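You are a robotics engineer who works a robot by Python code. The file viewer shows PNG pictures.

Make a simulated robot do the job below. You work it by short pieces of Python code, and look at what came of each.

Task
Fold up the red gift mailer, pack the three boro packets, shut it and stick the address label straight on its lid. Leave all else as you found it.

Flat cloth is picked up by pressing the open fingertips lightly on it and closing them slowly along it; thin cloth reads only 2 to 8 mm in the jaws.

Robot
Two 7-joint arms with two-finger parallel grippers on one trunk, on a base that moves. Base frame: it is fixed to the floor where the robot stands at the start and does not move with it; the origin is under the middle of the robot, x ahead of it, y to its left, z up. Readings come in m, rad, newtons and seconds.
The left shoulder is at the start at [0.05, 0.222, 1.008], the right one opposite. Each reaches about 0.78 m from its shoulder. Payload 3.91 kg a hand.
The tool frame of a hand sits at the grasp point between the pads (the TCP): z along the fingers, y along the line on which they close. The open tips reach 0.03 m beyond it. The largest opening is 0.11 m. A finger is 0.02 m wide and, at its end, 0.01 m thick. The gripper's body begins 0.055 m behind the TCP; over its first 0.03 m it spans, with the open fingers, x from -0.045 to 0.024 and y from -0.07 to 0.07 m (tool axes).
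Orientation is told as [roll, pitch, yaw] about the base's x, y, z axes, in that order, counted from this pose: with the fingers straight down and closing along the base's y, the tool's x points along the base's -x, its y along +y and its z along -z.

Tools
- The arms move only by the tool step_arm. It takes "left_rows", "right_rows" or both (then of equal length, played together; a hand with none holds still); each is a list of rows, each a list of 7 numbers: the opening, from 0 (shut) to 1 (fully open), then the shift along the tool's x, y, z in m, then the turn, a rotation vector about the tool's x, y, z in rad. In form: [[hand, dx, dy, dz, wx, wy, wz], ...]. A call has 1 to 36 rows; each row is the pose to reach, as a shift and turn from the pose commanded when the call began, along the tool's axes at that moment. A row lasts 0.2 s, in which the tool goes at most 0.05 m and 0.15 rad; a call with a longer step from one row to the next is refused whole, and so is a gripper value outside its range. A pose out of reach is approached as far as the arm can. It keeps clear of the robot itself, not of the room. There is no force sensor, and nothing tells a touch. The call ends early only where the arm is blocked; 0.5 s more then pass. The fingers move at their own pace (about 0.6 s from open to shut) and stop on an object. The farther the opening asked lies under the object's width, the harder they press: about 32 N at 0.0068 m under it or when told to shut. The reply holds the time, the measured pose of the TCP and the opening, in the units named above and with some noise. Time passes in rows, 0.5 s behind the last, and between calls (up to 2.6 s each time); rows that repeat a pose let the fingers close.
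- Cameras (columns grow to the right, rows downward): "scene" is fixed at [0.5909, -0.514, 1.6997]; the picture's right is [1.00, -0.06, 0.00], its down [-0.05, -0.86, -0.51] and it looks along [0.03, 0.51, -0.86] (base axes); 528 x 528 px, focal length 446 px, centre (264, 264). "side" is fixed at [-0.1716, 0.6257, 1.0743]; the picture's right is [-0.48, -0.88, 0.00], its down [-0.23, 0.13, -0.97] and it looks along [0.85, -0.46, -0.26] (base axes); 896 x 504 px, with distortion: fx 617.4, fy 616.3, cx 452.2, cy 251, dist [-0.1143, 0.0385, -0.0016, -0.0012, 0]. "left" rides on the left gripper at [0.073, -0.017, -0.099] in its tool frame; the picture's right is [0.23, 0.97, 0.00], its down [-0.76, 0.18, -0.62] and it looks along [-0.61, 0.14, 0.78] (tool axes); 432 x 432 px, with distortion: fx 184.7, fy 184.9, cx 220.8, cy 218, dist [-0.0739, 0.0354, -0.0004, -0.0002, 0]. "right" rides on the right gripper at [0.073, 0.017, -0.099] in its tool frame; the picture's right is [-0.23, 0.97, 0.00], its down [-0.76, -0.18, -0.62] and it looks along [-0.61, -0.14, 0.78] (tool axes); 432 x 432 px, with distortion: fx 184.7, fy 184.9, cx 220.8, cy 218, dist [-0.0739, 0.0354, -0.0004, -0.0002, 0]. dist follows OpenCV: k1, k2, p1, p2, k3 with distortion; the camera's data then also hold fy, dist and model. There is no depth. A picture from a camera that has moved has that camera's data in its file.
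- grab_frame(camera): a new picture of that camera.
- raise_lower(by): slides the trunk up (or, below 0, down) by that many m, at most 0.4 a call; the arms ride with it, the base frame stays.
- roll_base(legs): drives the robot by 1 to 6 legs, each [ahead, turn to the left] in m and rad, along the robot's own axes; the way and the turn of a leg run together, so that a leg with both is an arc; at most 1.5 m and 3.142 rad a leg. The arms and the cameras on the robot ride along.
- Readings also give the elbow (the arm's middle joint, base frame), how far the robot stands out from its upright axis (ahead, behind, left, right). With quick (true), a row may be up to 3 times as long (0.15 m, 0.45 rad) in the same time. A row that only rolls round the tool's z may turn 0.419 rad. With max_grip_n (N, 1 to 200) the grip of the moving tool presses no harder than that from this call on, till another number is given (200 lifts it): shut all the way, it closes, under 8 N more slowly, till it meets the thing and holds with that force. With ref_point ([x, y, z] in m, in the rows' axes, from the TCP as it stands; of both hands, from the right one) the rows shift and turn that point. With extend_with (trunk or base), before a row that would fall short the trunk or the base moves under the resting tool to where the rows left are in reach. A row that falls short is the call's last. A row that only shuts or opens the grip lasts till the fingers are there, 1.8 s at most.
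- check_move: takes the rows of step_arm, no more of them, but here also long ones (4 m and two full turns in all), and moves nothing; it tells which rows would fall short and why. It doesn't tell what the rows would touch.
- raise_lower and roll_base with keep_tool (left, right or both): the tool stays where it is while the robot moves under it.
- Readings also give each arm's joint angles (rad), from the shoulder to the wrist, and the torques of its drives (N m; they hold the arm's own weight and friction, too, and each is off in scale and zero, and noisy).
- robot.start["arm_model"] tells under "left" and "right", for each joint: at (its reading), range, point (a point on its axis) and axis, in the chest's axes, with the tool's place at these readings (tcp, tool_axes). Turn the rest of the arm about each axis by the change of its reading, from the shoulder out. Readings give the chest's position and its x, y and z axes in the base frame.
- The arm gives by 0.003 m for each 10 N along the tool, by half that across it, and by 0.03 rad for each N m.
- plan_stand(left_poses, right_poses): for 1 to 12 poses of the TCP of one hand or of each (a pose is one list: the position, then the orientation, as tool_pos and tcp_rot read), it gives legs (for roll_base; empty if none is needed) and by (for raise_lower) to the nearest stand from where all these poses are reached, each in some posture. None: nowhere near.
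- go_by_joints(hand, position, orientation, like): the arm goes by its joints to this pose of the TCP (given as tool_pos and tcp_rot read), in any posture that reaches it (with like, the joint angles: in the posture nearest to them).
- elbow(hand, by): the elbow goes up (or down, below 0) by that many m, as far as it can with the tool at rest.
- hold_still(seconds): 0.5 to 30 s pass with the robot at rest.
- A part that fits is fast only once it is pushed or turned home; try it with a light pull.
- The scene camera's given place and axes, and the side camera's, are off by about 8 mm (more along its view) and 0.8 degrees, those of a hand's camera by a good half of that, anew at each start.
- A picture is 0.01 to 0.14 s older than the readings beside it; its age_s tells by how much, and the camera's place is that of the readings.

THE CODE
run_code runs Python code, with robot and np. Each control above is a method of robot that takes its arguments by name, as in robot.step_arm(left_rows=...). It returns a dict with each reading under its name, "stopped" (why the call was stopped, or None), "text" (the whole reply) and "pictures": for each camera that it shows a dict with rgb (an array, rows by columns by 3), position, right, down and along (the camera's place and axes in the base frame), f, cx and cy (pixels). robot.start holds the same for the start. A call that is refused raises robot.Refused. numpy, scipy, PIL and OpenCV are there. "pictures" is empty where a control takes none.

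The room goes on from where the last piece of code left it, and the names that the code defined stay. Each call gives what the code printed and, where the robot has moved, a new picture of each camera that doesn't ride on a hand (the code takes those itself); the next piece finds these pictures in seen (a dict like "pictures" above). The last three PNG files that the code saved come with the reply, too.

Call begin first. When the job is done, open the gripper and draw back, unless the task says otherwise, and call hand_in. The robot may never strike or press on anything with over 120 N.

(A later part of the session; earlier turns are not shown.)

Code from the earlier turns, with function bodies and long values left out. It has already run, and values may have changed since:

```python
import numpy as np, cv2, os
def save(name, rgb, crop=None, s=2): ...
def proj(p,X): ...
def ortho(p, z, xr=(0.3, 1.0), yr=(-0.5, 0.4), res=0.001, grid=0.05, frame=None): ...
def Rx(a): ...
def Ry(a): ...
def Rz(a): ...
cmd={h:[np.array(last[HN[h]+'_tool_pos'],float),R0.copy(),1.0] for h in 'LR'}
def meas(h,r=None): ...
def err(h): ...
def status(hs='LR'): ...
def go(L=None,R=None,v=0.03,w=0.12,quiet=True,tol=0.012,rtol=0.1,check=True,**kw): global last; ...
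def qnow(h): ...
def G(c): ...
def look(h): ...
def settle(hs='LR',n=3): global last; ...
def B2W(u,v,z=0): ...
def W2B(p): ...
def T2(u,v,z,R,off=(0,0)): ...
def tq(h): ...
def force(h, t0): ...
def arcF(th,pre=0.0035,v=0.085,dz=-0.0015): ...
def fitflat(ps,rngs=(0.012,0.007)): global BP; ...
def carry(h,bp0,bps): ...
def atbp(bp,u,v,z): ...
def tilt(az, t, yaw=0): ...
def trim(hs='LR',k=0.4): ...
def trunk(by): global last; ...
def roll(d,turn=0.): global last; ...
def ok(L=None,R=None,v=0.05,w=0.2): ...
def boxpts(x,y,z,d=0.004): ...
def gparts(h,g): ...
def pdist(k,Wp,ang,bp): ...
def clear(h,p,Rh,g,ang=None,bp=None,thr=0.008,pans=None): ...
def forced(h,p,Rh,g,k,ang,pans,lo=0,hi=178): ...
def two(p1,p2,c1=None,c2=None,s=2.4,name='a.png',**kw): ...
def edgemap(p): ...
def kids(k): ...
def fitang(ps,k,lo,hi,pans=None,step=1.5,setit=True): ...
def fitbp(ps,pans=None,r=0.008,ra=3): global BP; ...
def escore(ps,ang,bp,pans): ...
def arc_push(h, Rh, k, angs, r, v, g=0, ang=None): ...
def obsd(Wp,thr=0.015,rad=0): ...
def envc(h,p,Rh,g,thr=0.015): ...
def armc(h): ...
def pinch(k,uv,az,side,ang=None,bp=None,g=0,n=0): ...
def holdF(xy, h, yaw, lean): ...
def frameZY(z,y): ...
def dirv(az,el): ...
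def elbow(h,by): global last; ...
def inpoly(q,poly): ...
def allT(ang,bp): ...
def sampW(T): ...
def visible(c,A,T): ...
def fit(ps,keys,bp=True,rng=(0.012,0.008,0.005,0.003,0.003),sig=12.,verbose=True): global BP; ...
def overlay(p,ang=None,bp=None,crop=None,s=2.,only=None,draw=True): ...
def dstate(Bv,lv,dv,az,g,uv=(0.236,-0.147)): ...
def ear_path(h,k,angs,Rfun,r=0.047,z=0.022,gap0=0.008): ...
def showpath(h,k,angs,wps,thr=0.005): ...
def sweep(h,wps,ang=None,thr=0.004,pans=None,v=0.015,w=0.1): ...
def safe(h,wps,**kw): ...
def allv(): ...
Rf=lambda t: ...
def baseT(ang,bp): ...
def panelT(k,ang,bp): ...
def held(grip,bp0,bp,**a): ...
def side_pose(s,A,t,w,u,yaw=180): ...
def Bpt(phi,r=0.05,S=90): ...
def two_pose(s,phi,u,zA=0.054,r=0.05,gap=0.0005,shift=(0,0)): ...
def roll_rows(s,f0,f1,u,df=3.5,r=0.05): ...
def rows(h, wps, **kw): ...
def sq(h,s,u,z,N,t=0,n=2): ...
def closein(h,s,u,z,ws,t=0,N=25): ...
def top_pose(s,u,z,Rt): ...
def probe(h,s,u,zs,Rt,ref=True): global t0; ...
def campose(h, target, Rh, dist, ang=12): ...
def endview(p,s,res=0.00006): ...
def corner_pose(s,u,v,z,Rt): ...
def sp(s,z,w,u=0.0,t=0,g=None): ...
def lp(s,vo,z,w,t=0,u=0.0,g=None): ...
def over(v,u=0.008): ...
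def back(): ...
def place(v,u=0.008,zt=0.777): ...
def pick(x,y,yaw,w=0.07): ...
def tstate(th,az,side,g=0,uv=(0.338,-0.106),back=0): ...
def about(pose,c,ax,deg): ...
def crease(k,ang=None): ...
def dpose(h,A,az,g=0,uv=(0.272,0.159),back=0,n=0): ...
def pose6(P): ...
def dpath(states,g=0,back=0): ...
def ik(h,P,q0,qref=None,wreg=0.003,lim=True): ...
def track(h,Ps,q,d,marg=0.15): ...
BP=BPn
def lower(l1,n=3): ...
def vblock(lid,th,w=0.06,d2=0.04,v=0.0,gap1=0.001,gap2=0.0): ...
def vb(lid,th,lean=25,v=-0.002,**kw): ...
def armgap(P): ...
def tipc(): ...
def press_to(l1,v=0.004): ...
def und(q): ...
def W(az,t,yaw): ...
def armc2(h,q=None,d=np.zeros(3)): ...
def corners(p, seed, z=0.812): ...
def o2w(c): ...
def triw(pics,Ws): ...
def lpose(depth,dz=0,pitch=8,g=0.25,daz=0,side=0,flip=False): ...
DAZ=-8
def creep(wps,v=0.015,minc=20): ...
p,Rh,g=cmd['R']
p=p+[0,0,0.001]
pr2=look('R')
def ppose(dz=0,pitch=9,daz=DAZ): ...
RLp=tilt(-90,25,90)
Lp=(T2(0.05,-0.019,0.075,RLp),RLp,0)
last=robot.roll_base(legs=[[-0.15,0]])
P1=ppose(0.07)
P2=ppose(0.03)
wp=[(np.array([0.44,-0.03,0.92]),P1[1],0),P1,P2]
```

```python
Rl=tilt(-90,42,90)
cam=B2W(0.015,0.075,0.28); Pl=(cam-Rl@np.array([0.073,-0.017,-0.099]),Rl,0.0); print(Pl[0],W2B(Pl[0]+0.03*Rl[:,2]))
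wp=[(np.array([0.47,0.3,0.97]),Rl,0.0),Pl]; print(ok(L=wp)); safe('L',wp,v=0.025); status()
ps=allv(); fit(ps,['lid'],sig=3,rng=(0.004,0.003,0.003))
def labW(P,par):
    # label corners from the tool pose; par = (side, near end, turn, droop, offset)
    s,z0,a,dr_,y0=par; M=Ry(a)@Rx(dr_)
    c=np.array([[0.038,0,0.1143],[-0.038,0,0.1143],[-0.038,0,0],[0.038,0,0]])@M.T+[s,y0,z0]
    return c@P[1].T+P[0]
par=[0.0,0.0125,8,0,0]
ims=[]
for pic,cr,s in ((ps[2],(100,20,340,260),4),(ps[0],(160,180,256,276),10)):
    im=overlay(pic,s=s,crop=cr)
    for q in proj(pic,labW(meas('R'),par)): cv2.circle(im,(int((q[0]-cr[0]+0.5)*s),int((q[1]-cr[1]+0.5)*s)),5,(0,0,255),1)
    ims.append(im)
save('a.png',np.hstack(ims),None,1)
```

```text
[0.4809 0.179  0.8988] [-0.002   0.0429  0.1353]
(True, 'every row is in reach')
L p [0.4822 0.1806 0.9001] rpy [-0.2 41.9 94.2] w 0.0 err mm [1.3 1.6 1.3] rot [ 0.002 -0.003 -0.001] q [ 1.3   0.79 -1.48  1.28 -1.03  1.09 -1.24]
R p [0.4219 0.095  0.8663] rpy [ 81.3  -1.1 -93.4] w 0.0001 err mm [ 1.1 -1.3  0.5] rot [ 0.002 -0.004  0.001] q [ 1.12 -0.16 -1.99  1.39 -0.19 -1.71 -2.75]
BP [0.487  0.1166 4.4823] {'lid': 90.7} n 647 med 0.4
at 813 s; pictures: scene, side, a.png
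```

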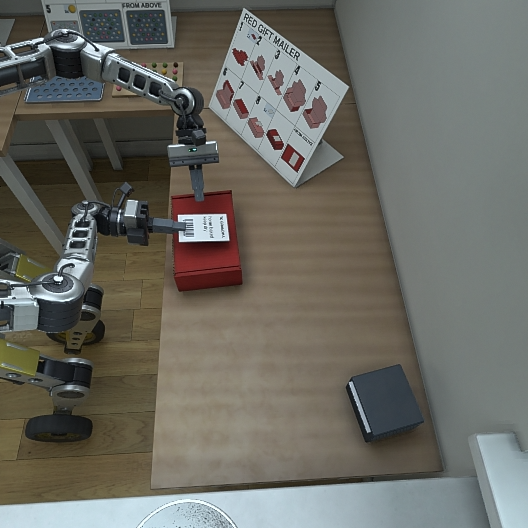

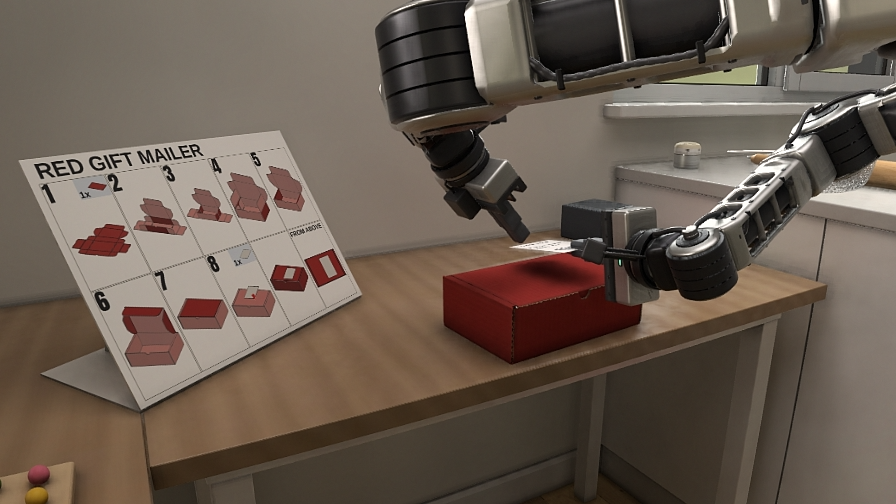

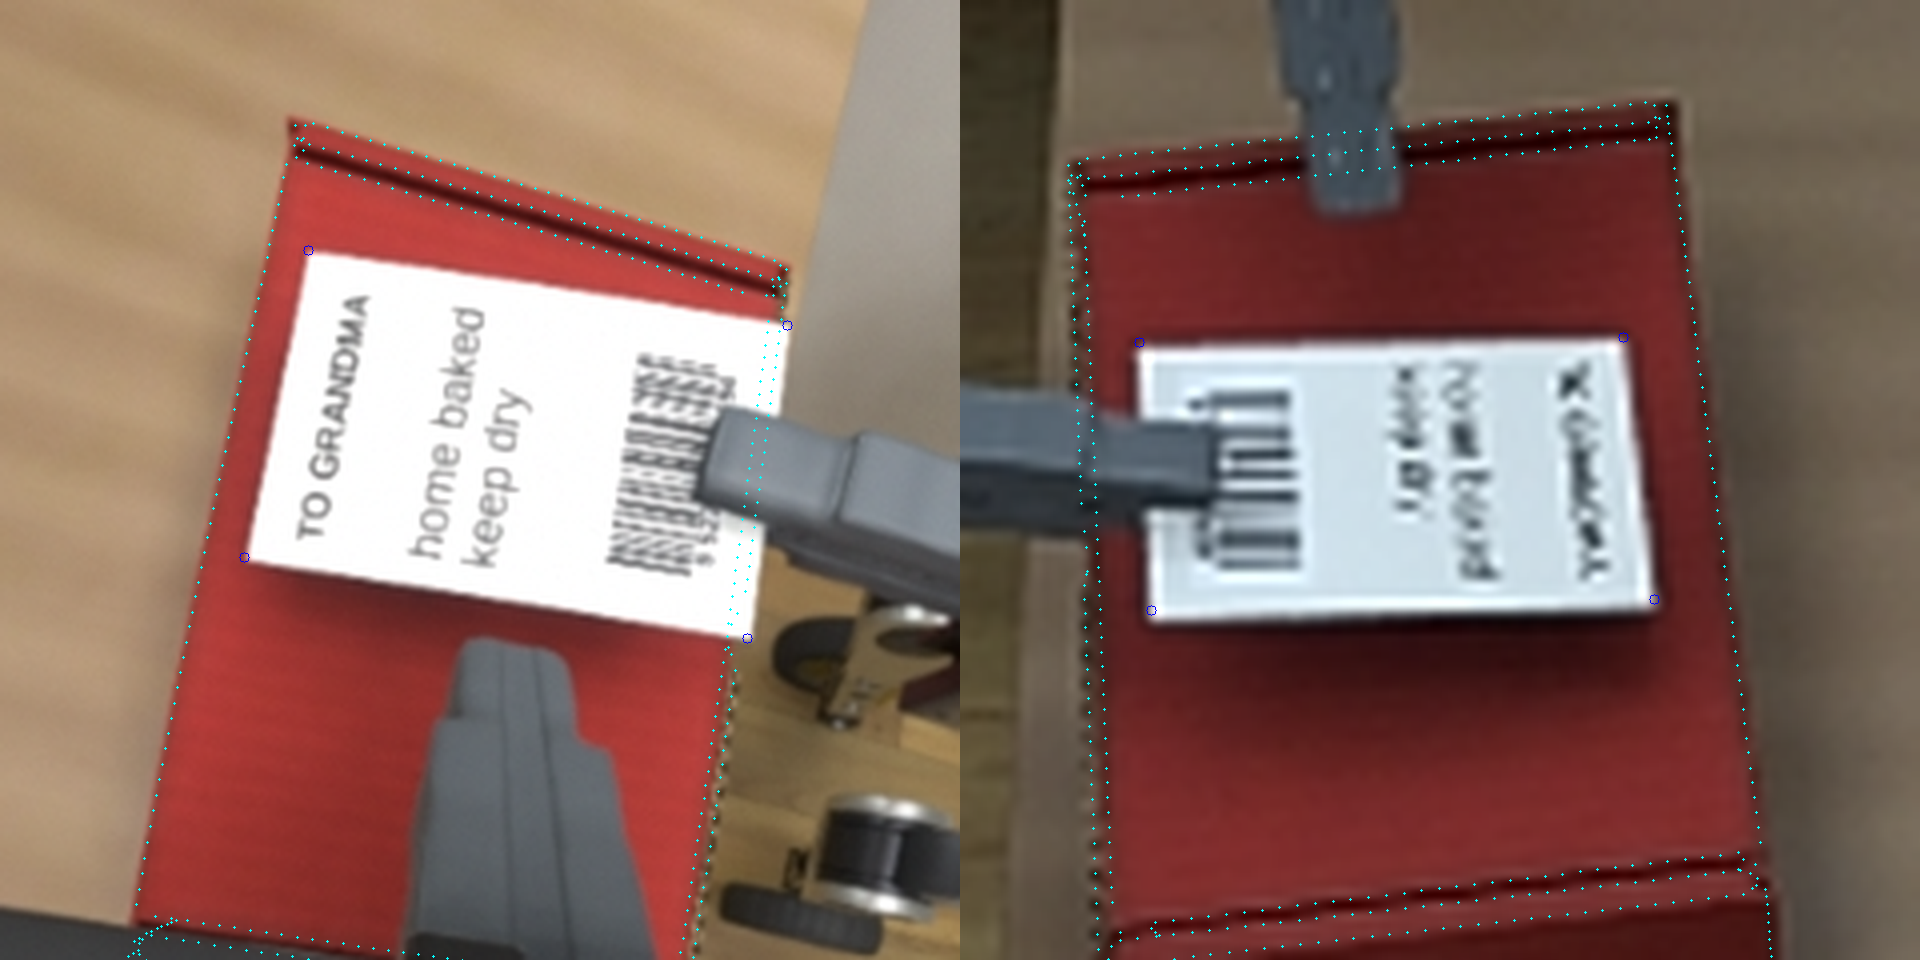

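```python
def label_edges(pic,C,skip=None):
    # subpixel edge points of the label (white on red) near the predicted corners C; returns points per side in the label's plane
    g=cv2.GaussianBlur(pic['rgb'][...,1].astype(np.float32),(0,0),0.6); n=np.cross(C[0]-C[3],C[2]-C[3]); n/=np.linalg.norm(n); cen=C.mean(0); out=[]
    for i in range(4):
        A,Bq=C[i],C[(i+1)%4]; o=np.cross(Bq-A,n); o/=np.linalg.norm(o); o*=np.sign(o@(A-cen)); pts=[]
        for s in np.linspace(0.06,0.94,30):
            X=A+(Bq-A)*s; ts=np.linspace(-0.0035,0.0035,57); uv=proj(pic,X+ts[:,None]*o).astype(np.float32)
            val=cv2.remap(g,uv[None,:,0],uv[None,:,1],cv2.INTER_LINEAR)[0]; hi,lo=val[:6].mean(),val[-6:].mean()
            if hi<150 or lo>0.5*hi: continue
            j=np.argmax(val<(hi+lo)/2); t=ts[j-1]+(ts[j]-ts[j-1])*(val[j-1]-(hi+lo)/2)/(val[j-1]-val[j]); pts.append(X+t*o)
        out.append(np.array(pts))
    return out
def label_report(pic,C):
    E=label_edges(pic,C); E=[np.array([W2B(x) for x in e]) for e in E]; r={}
    for nm,e,ax in (('far',E[0],1),('right',E[1],0),('near',E[2],1),('left',E[3],0)):
        if len(e)<6: continue
        k,b=np.polyfit(e[:,ax]-(-0.019 if ax==1 else 0),e[:,1-ax],1); r[nm]=(round(b*1000,1),round(np.degrees(np.arctan(k))*(1 if ax==0 else -1),2),len(e))
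    return r
go(R=[ppose(0.004)],v=0.006); status('R')
Rl=tilt(-90,42,90)
cam=B2W(0.015,0.075,0.255); go(L=[(cam-Rl@np.array([0.073,-0.017,-0.099]),Rl,0.0)],v=0.015)
def measure():
    pl=look('L'); fit([pl],[],rng=(0.003,0.002,0.002)); C=labW(meas('R'),par)
    print(np.round([W2B(c) for c in C],4).tolist()); print(label_report(pl,C)); return pl
pl=measure(); pl=measure()
F0=(Rz(BP[2]),B2W(0,0,0))
save('a.png',ortho(pl,0.0745,xr=(-0.1,0.1),yr=(-0.14,0.14),res=0.00022,grid=0.02,frame=F0),None,1)
save('b.png',look('R')['rgb'],(110,60,330,280),4)
```

```text
R p [0.4189 0.0959 0.8387] rpy [ 81.4  -1.3 -93.4] w 0.0001 err mm [-1.1 -0.6 -1.1] rot [-0.001 -0.005  0.001] q [ 1.06 -0.18 -2.02  1.3  -0.22 -1.68 -2.7 ]
BP [0.4877 0.1171 4.3735] {} n 136 med 0.49
[[0.0548, 0.0209, 0.078], [0.055, -0.0551, 0.078], [-0.0579, -0.0554, 0.0954], [-0.0581, 0.0206, 0.0954]]
{'far': (np.float64(57.1), np.float64(0.25), 30), 'right': (np.float64(-56.6), np.float64(0.32), 30), 'near': (np.float64(-56.3), np.float64(0.32), 19), 'left': (np.float64(20.2), np.float64(0.35), 30)}
BP [0.4878 0.1171 4.3438] {} n 135 med 0.51
[[0.0547, 0.0209, 0.078], [0.0549, -0.0551, 0.078], [-0.058, -0.0555, 0.0954], [-0.0583, 0.0205, 0.0954]]
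{'far': (np.float64(57.0), np.float64(0.28), 30), 'right': (np.float64(-56.7), np.float64(0.35), 30), 'near': (np.float64(-56.4), np.float64(0.35), 19), 'left': (np.float64(20.2), np.float64(0.38), 30)}
at 815 s; pictures: scene, side, a.png, b.png
```

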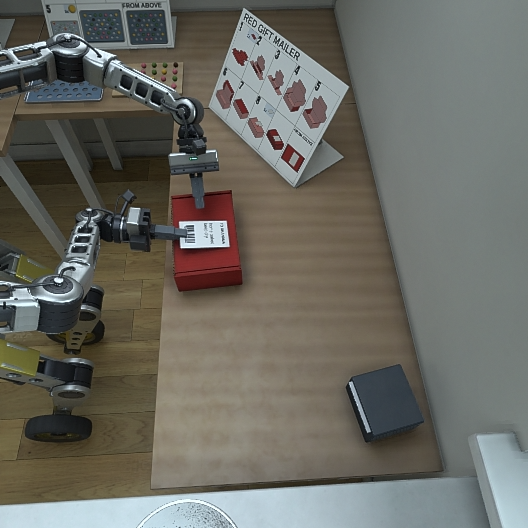

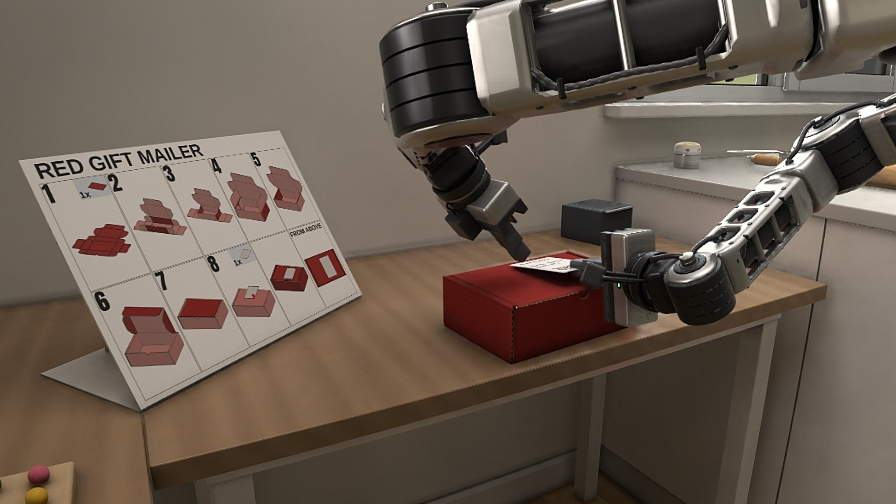

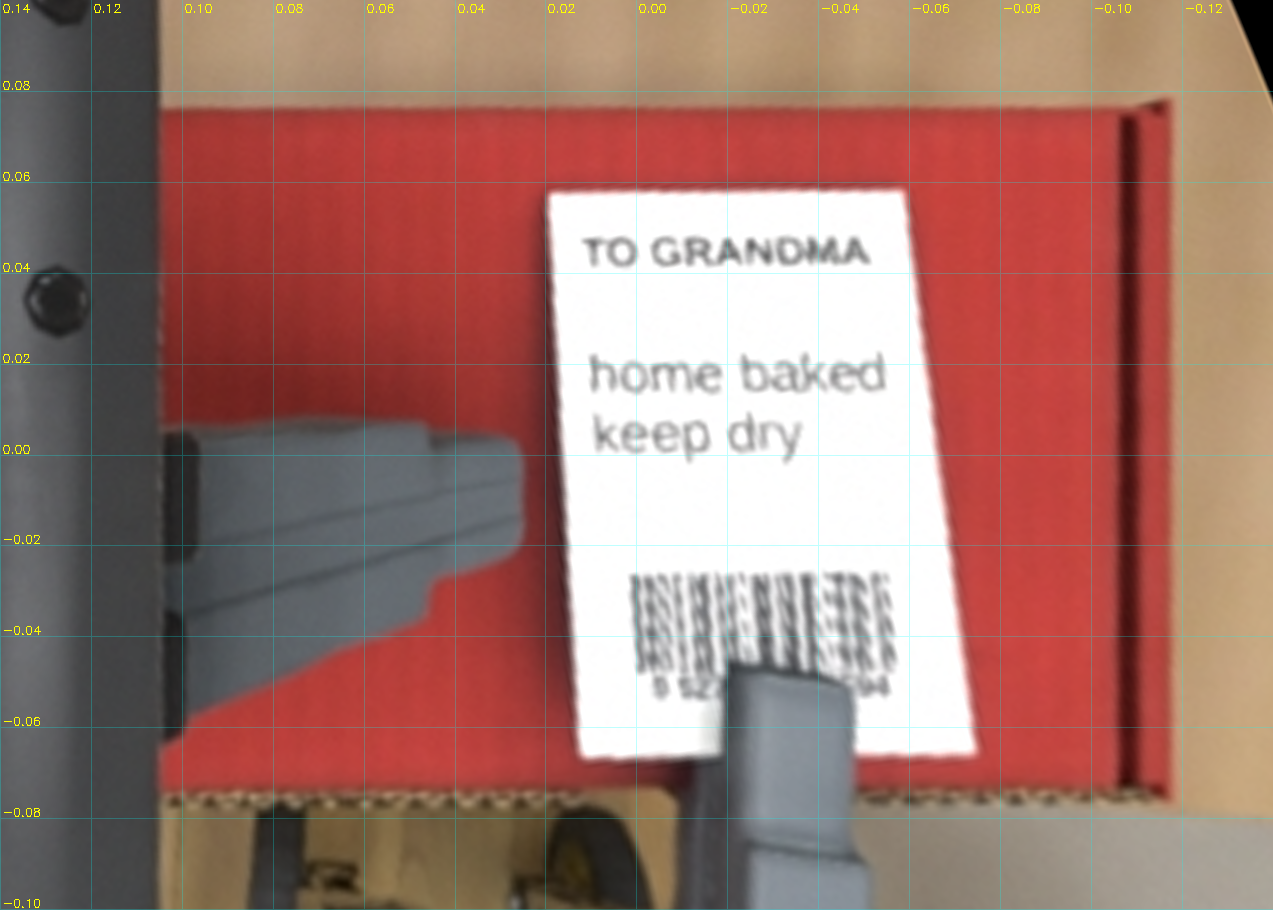

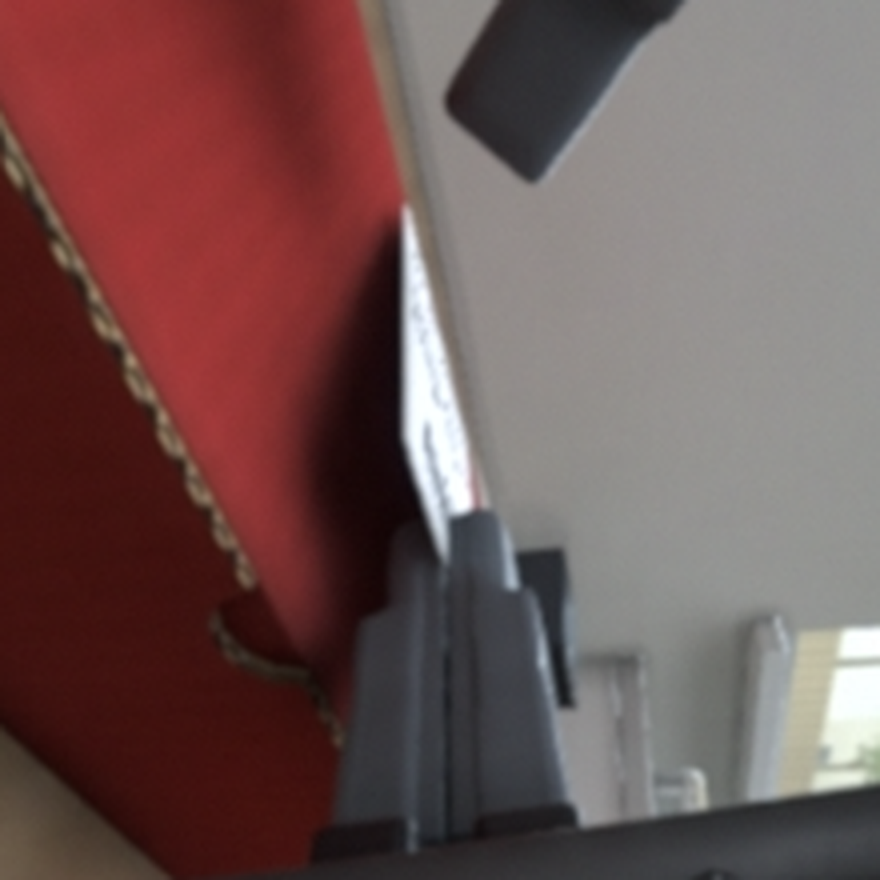

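```python
p,Rh,g=cmd['R']; C=labW((p,Rh),par); far=(C[0]+C[1])/2; cen=C.mean(0)
Pq=about((p,Rh,0),cen,[0,0,1],-0.33)
Pq=about(Pq,far,Rz(BP[2])@[0,1,0],-0.5)
Pq=(Pq[0]+Rz(BP[2])@[0.0003,-0.0012,0],Pq[1],0)
go(R=[Pq],v=0.003); 
go(R=[(Pq[0]-[0,0,0.002],Pq[1],0)],v=0.002); status('R'); pl=measure(); t0=tq('R')
go(R=[(Pq[0]-[0,0,0.0037],Pq[1],0)],v=0.001); status('R'); print(force('R',t0)); pl=measure()
F0=(Rz(BP[2]),B2W(0,0,0))
save('a.png',ortho(pl,0.0745,xr=(-0.1,0.1),yr=(-0.14,0.14),res=0.00025,grid=0.02,frame=F0),None,1)
save('b.png',look('R')['rgb'],(110,60,330,280),4)
save('c.png',G('side')['rgb'],(480,225,630,315),8)
```

```text
R p [0.4228 0.0943 0.8372] rpy [ 81.6  -1.2 -93.7] w 0.0001 err mm [ 2.6 -1.4  0.4] rot [-0.    -0.     0.001] q [ 1.06 -0.18 -2.02  1.3  -0.22 -1.68 -2.7 ]
BP [0.4881 0.1156 4.4268] {} n 137 med 0.46
[[0.0587, 0.0197, 0.0773], [0.0585, -0.0563, 0.0773], [-0.0546, -0.056, 0.0942], [-0.0543, 0.02, 0.0942]]
{'far': (np.float64(58.2), np.float64(-0.08), 30), 'right': (np.float64(-57.7), np.float64(-0.12), 30), 'near': (np.float64(-54.7), np.float64(0.03), 19), 'left': (np.float64(18.5), np.float64(-0.13), 30)}
R p [0.4209 0.0934 0.8348] rpy [ 81.6  -1.2 -93.7] w 0.0001 err mm [ 0.7 -2.3 -0.3] rot [-0.    -0.     0.001] q [ 1.06 -0.18 -2.02  1.29 -0.22 -1.68 -2.7 ]
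[-0.17   -0.0323  0.2046]
BP [0.4881 0.1153 4.555 ] {} n 138 med 0.37
[[0.0567, 0.019, 0.0749], [0.0563, -0.057, 0.0749], [-0.0567, -0.0563, 0.0918], [-0.0563, 0.0197, 0.0918]]
{'far': (np.float64(58.2), np.float64(-0.22), 30), 'right': (np.float64(-58.3), np.float64(-0.23), 30), 'near': (np.float64(-55.3), np.float64(-0.08), 19), 'left': (np.float64(18.4), np.float64(-0.22), 30)}
at 817 s; pictures: scene, side, a.png, b.png, c.png
```

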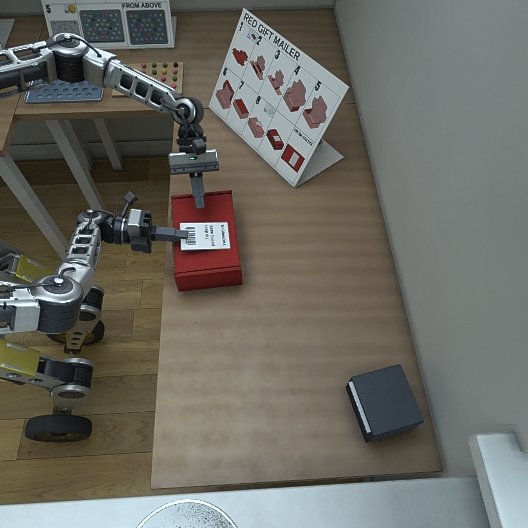

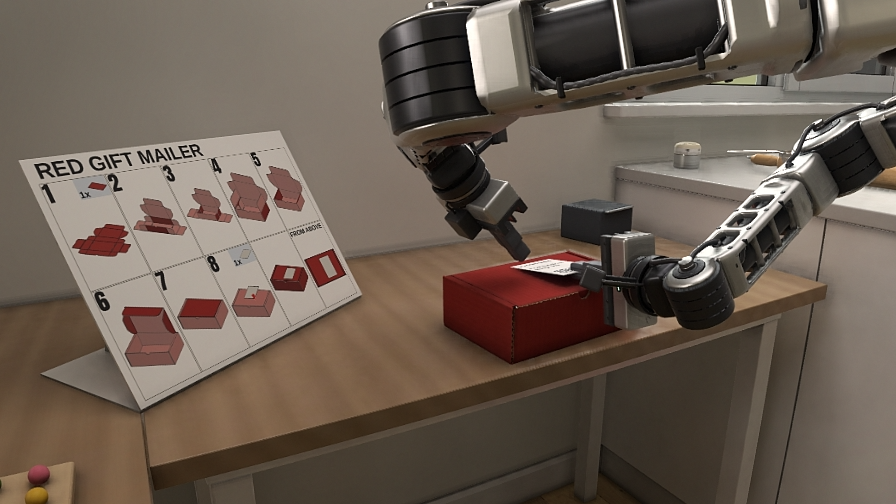

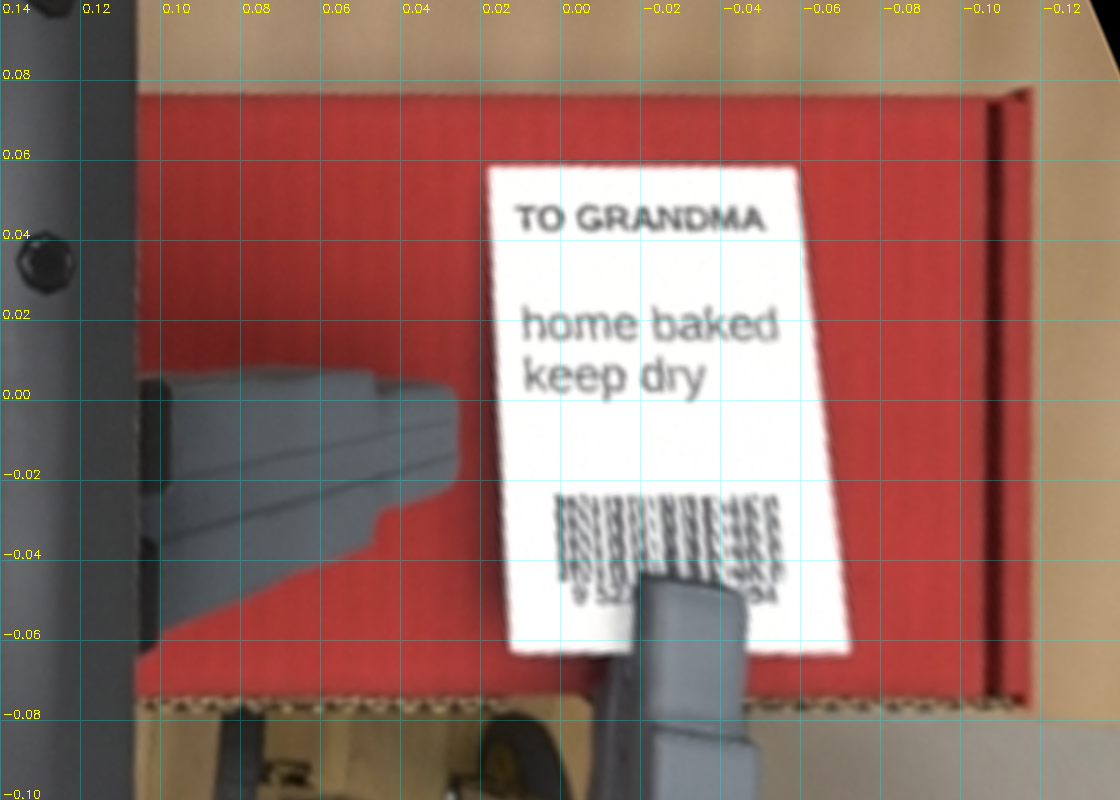

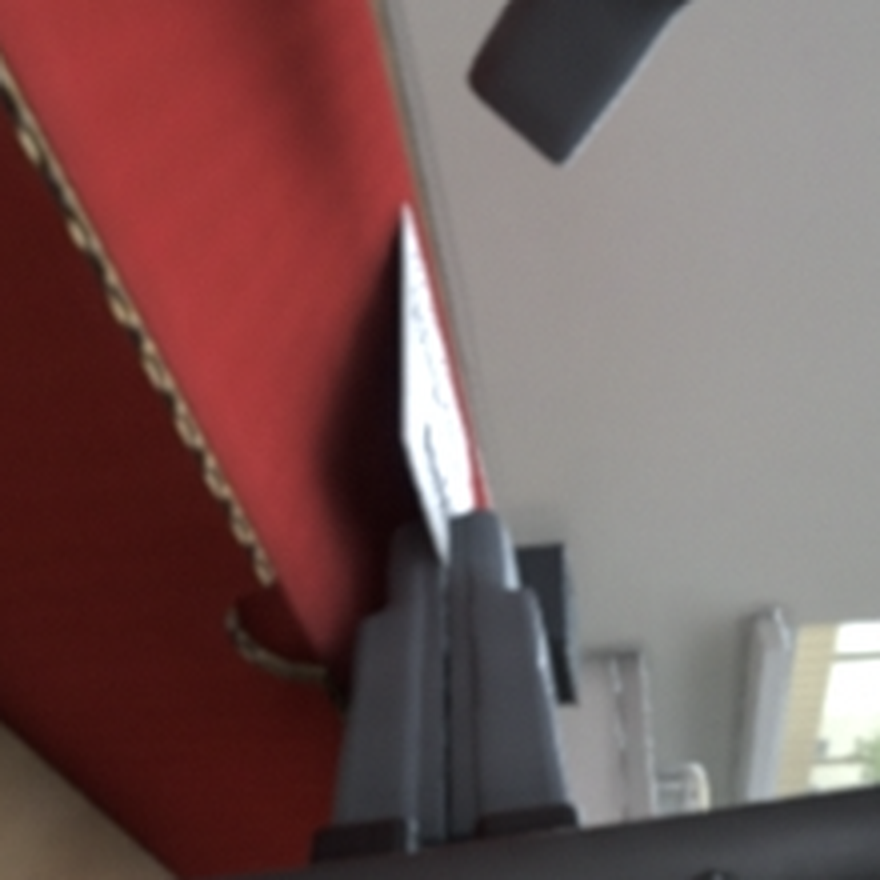

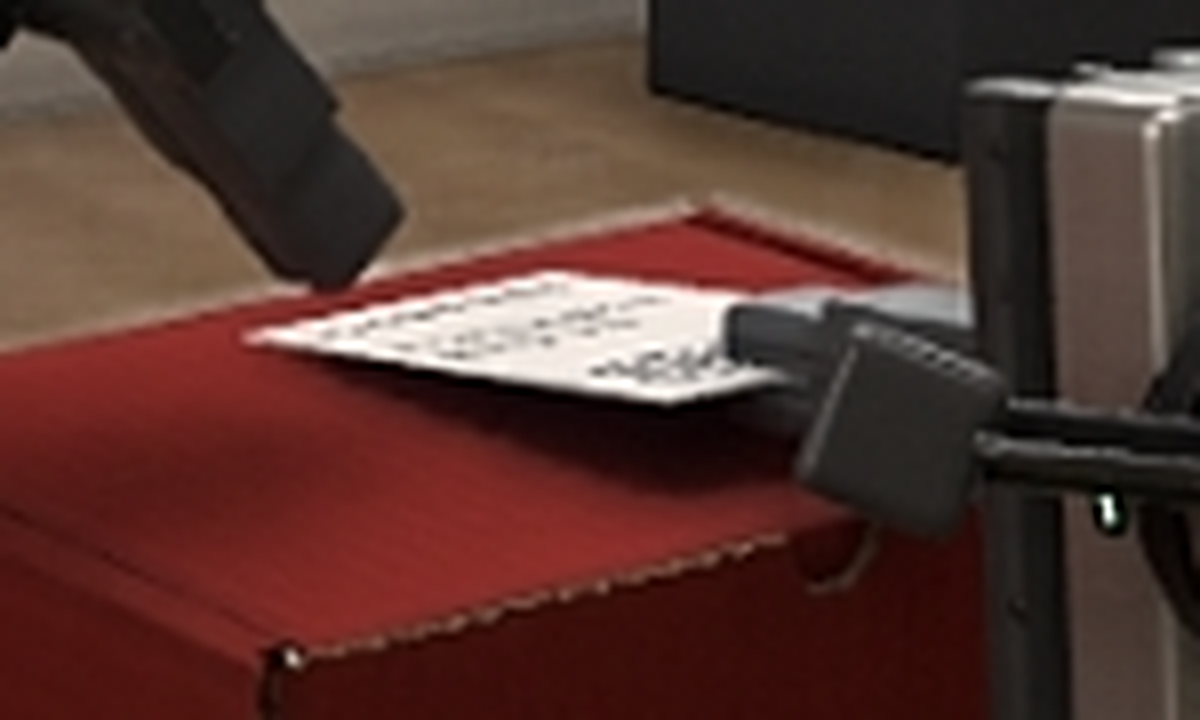

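```python
go(R=[(cmd['R'][0]-[0,0,0.0008],None,None)],v=0.001)
RLp=tilt(-90,30,90)
def ltip(u,v,z,R=None):
    R=RLp if R is None else R
    return (B2W(u,v,z)-R@np.array([-0.010,0,0.03]),R,0.0)
wp=[ltip(0.045,0.01,0.11),ltip(0.058,-0.019,0.086)]
print(ok(L=wp+[ltip(0.058,-0.019,0.073)])); go(L=wp,v=0.012); status('L')
eL=err('L')[0]; eL[2]=0
t0=tq('L')
for z in (0.081,0.078,0.0765,0.075,0.074,0.073,0.072):
    P=ltip(0.058,-0.019,z); go(L=[(P[0]-0.5*eL,P[1],0)],v=0.002)
    m=meas('L'); tip=W2B(m[0]+m[1]@[-0.010,0,0.03]); f=force('L',t0); print(z,tip.round(4),f.round(1))
    if z==0.081: t0=tq('L')
    elif f[2]<-4: break
save('b.png',look('R')['rgb'],(110,60,330,280),4)
save('c.png',G('side')['rgb'],(480,225,630,315),8); save('a.png',look('L')['rgb'],None,2)
```

```text
(True, 'every row is in reach')
L p [0.5483 0.1075 0.857 ] rpy [ 0.  30.1 94.6] w 0.0 err mm [ 1.4  0.2 -1.2] rot [-0.001 -0.     0.001] q [ 1.37  0.34 -1.6   0.77 -1.13  1.14 -1.22]
0.081 [ 0.0577 -0.0194  0.0823] [ 0.6 -0.2 -0.9]
0.078 [ 0.0585 -0.0176  0.0773] [ 0.3 -0.7 -0.2]
0.0765 [ 0.0578 -0.018   0.0753] [ 1.  -0.7 -1.3]
0.075 [ 0.0578 -0.0182  0.0753] [ 0.7 -0.9 -2.5]
0.074 [ 0.0578 -0.0182  0.0752] [ 0.4 -1.1 -2.4]
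0.073 [ 0.0577 -0.0181  0.075 ] [ 1.2 -2.5 -4.6]
at 823 s; pictures: scene, side, b.png, c.png, a.png
```

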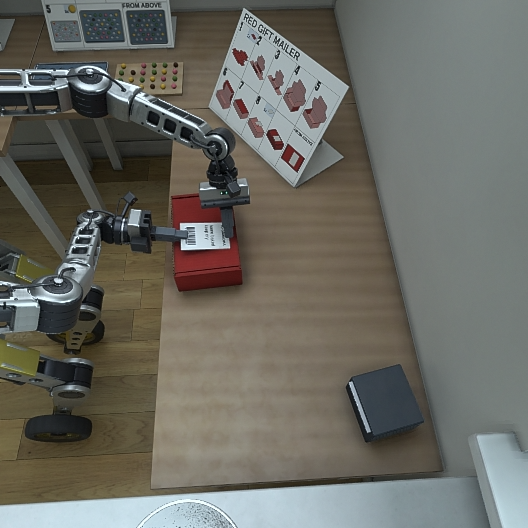

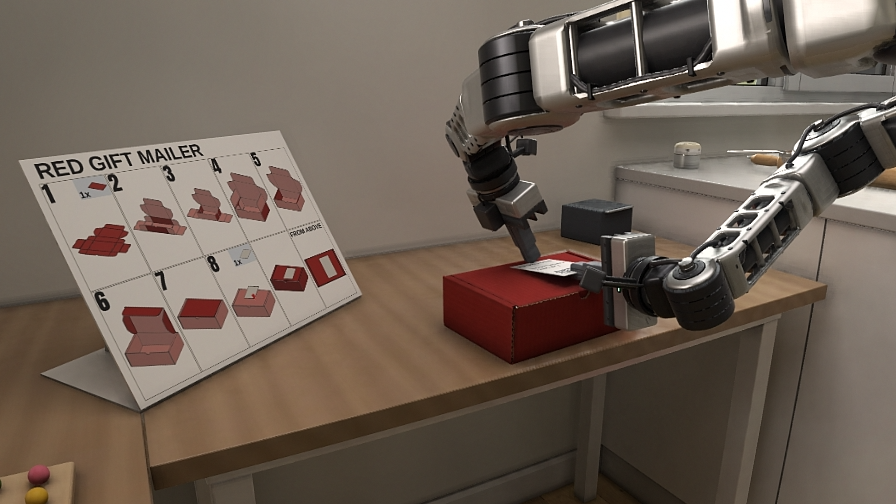

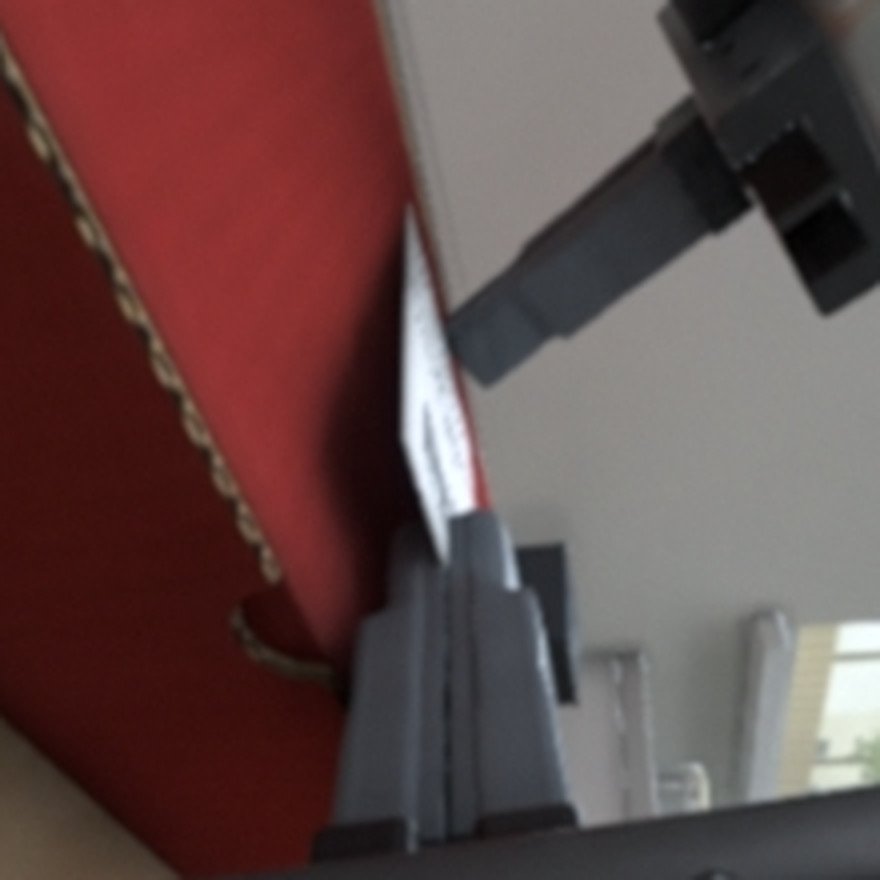

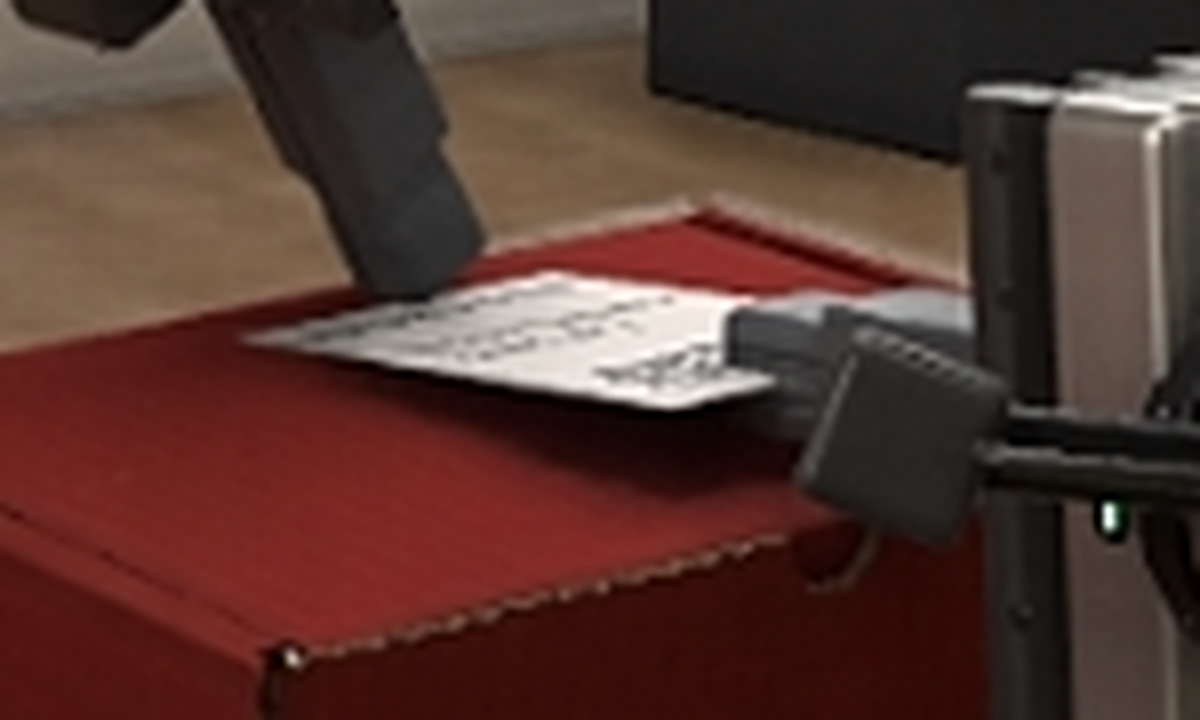

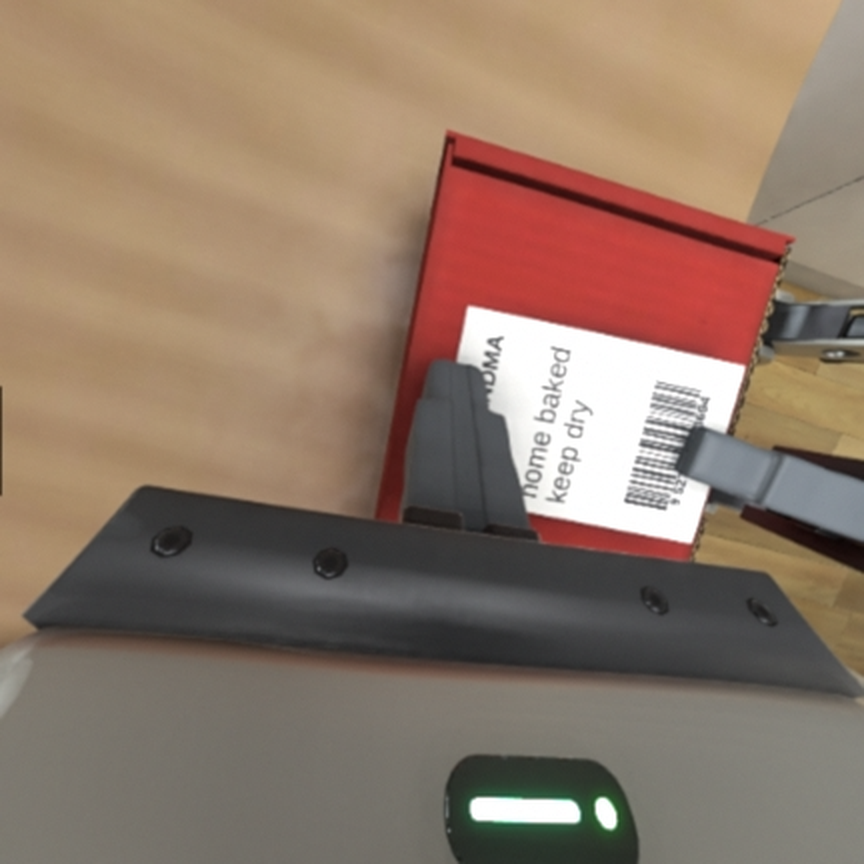

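```python
p,Rh,g=cmd['R']
go(R=[(p+[0,0,0.0005],Rh,0.05)]*3); status('R')
du=Rz(BP[2])@np.array([1.,0,0])
go(R=[(p+[0,0,0.0005]-du*0.008,Rh,0.05)],v=0.001); status('R')
save('b.png',look('R')['rgb'],(110,60,330,280),4)
save('c.png',G('side')['rgb'],(480,225,630,315),8); pl=look('L'); save('a.png',pl['rgb'],None,2)
```

```text
R p [0.4197 0.0949 0.8341] rpy [ 81.6  -1.3 -93.8] w 0.0061 err mm [-0.5 -0.8 -0.7] rot [-0.001 -0.    -0.001] q [ 1.06 -0.18 -2.02  1.29 -0.22 -1.68 -2.7 ]
R p [0.4129 0.0941 0.8342] rpy [ 81.7  -1.1 -93.7] w 0.0061 err mm [ 0.7 -0.9 -0.6] rot [ 0.    -0.002  0.001] q [ 1.05 -0.18 -2.03  1.32 -0.22 -1.7  -2.7 ]
at 826 s; pictures: scene, side, b.png, c.png, a.png
```

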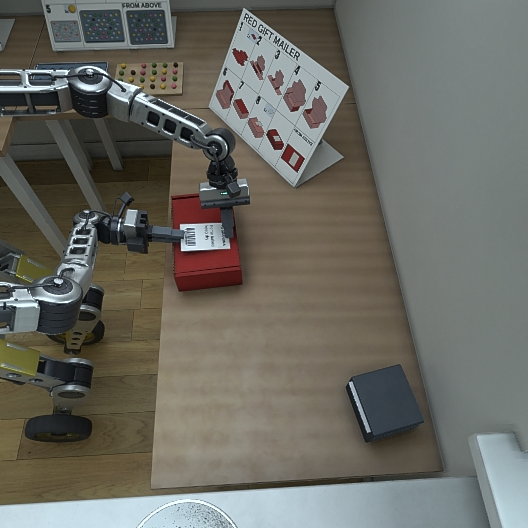

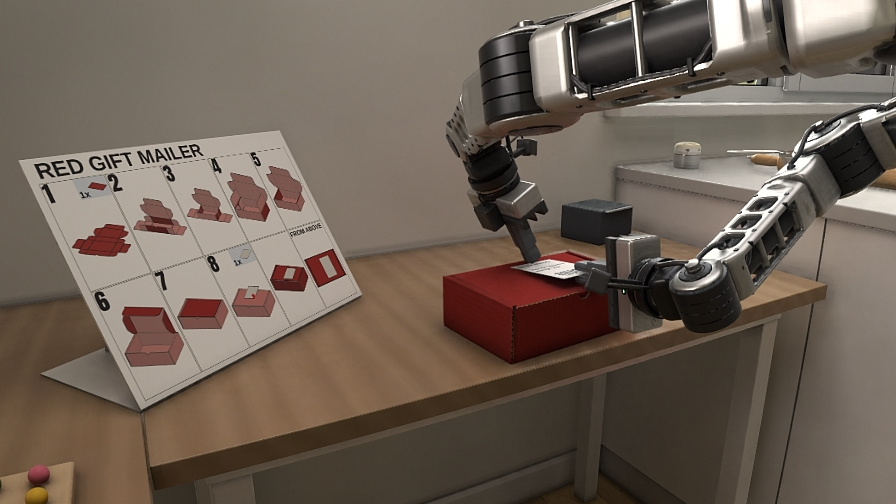

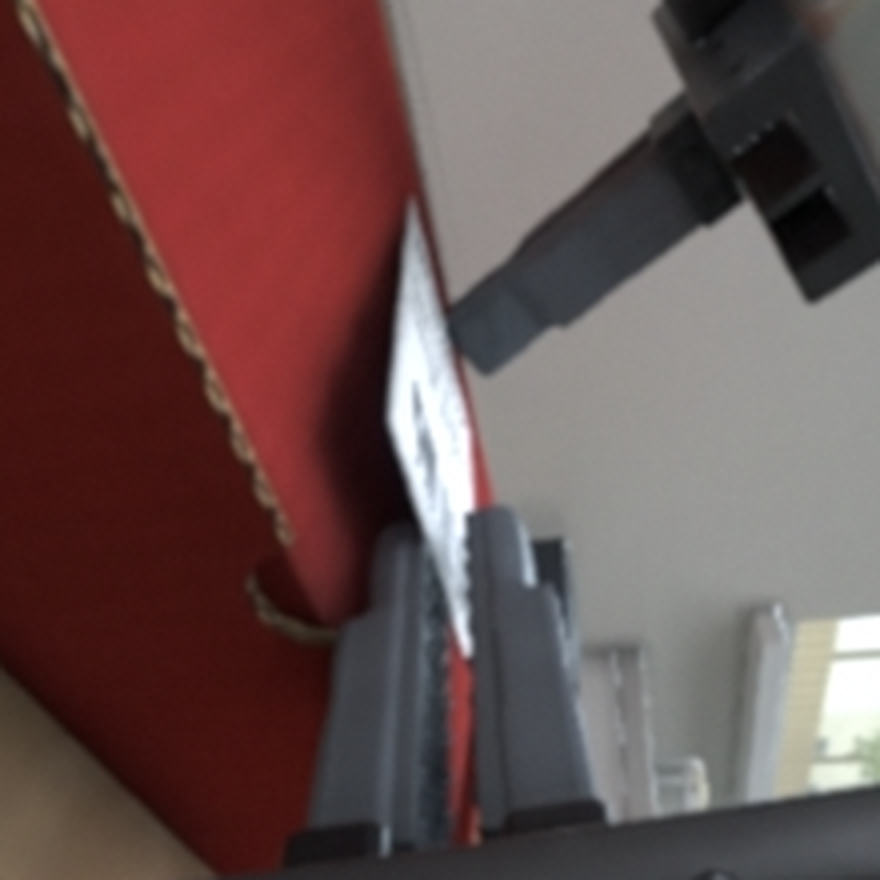

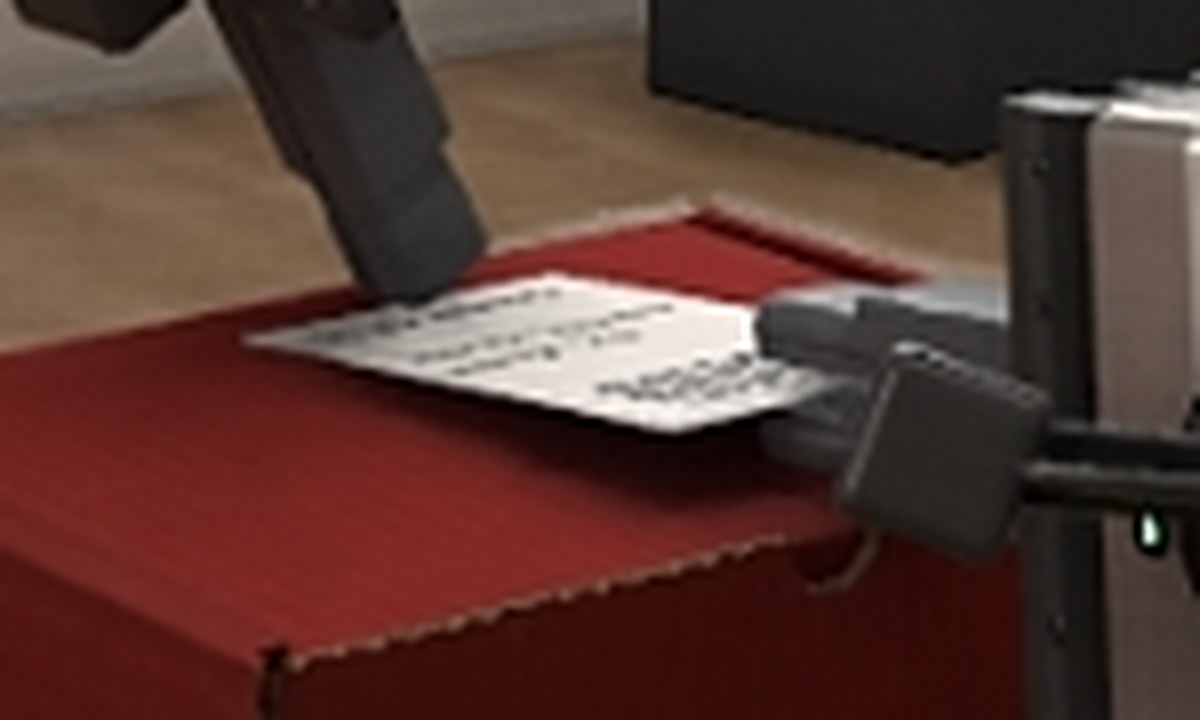

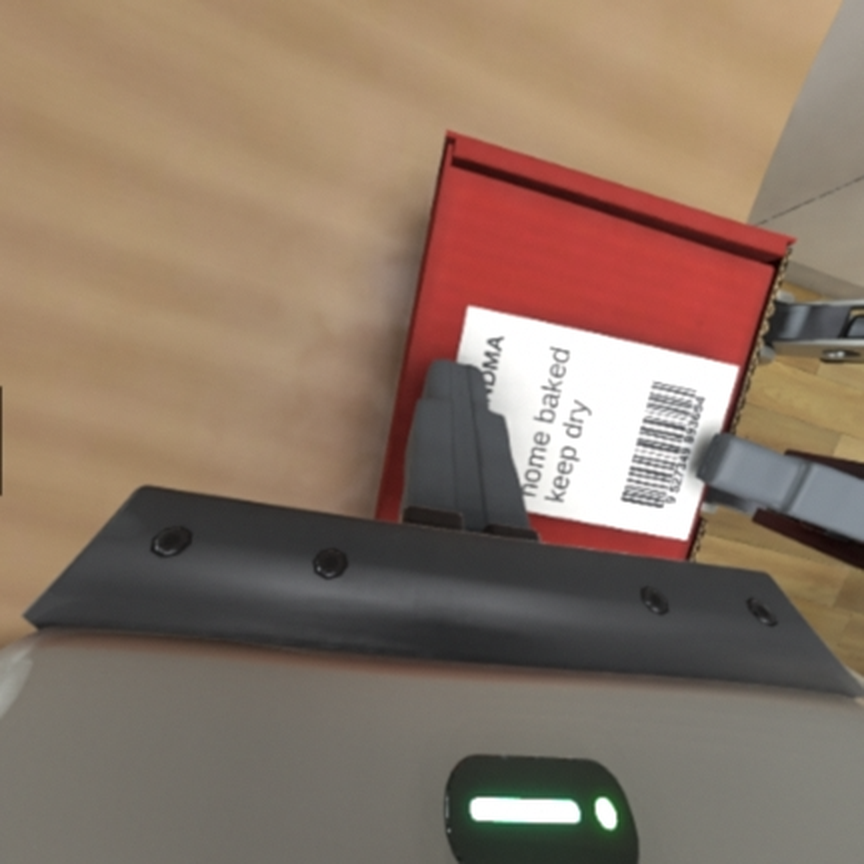

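```python
go(R=[(p+[0,0,0.0005]-du*0.022,Rh,0.05)],v=0.0015)
go(R=[(p+[0,0,0.004]-du*0.04,Rh,0.05)],v=0.006); status()
save('b.png',look('R')['rgb'],(110,60,330,280),4)
save('c.png',G('side')['rgb'],(480,225,630,315),8); pl=look('L'); save('a.png',pl['rgb'],None,2)
fit([pl,G('side'),look('R')],['lid'],sig=3,rng=(0.004,0.003,0.002))
```

```text
L p [0.5468 0.1083 0.8467] rpy [-0.1 30.1 94.6] w 0.0 err mm [0.6 1.1 1.5] rot [-0.001 -0.001  0.001] q [ 1.35  0.33 -1.6   0.76 -1.13  1.12 -1.23]
R p [0.3801 0.0915 0.8375] rpy [ 81.6  -1.1 -93.7] w 0.0061 err mm [-0.2 -1.  -0.8] rot [ 0.001 -0.     0.   ] q [ 1.04 -0.17 -2.05  1.42 -0.24 -1.81 -2.71]
BP [0.4875 0.117  5.1638] {'lid': 90.8} n 444 med 0.58
at 830 s; pictures: scene, side, b.png, c.png, a.png
```

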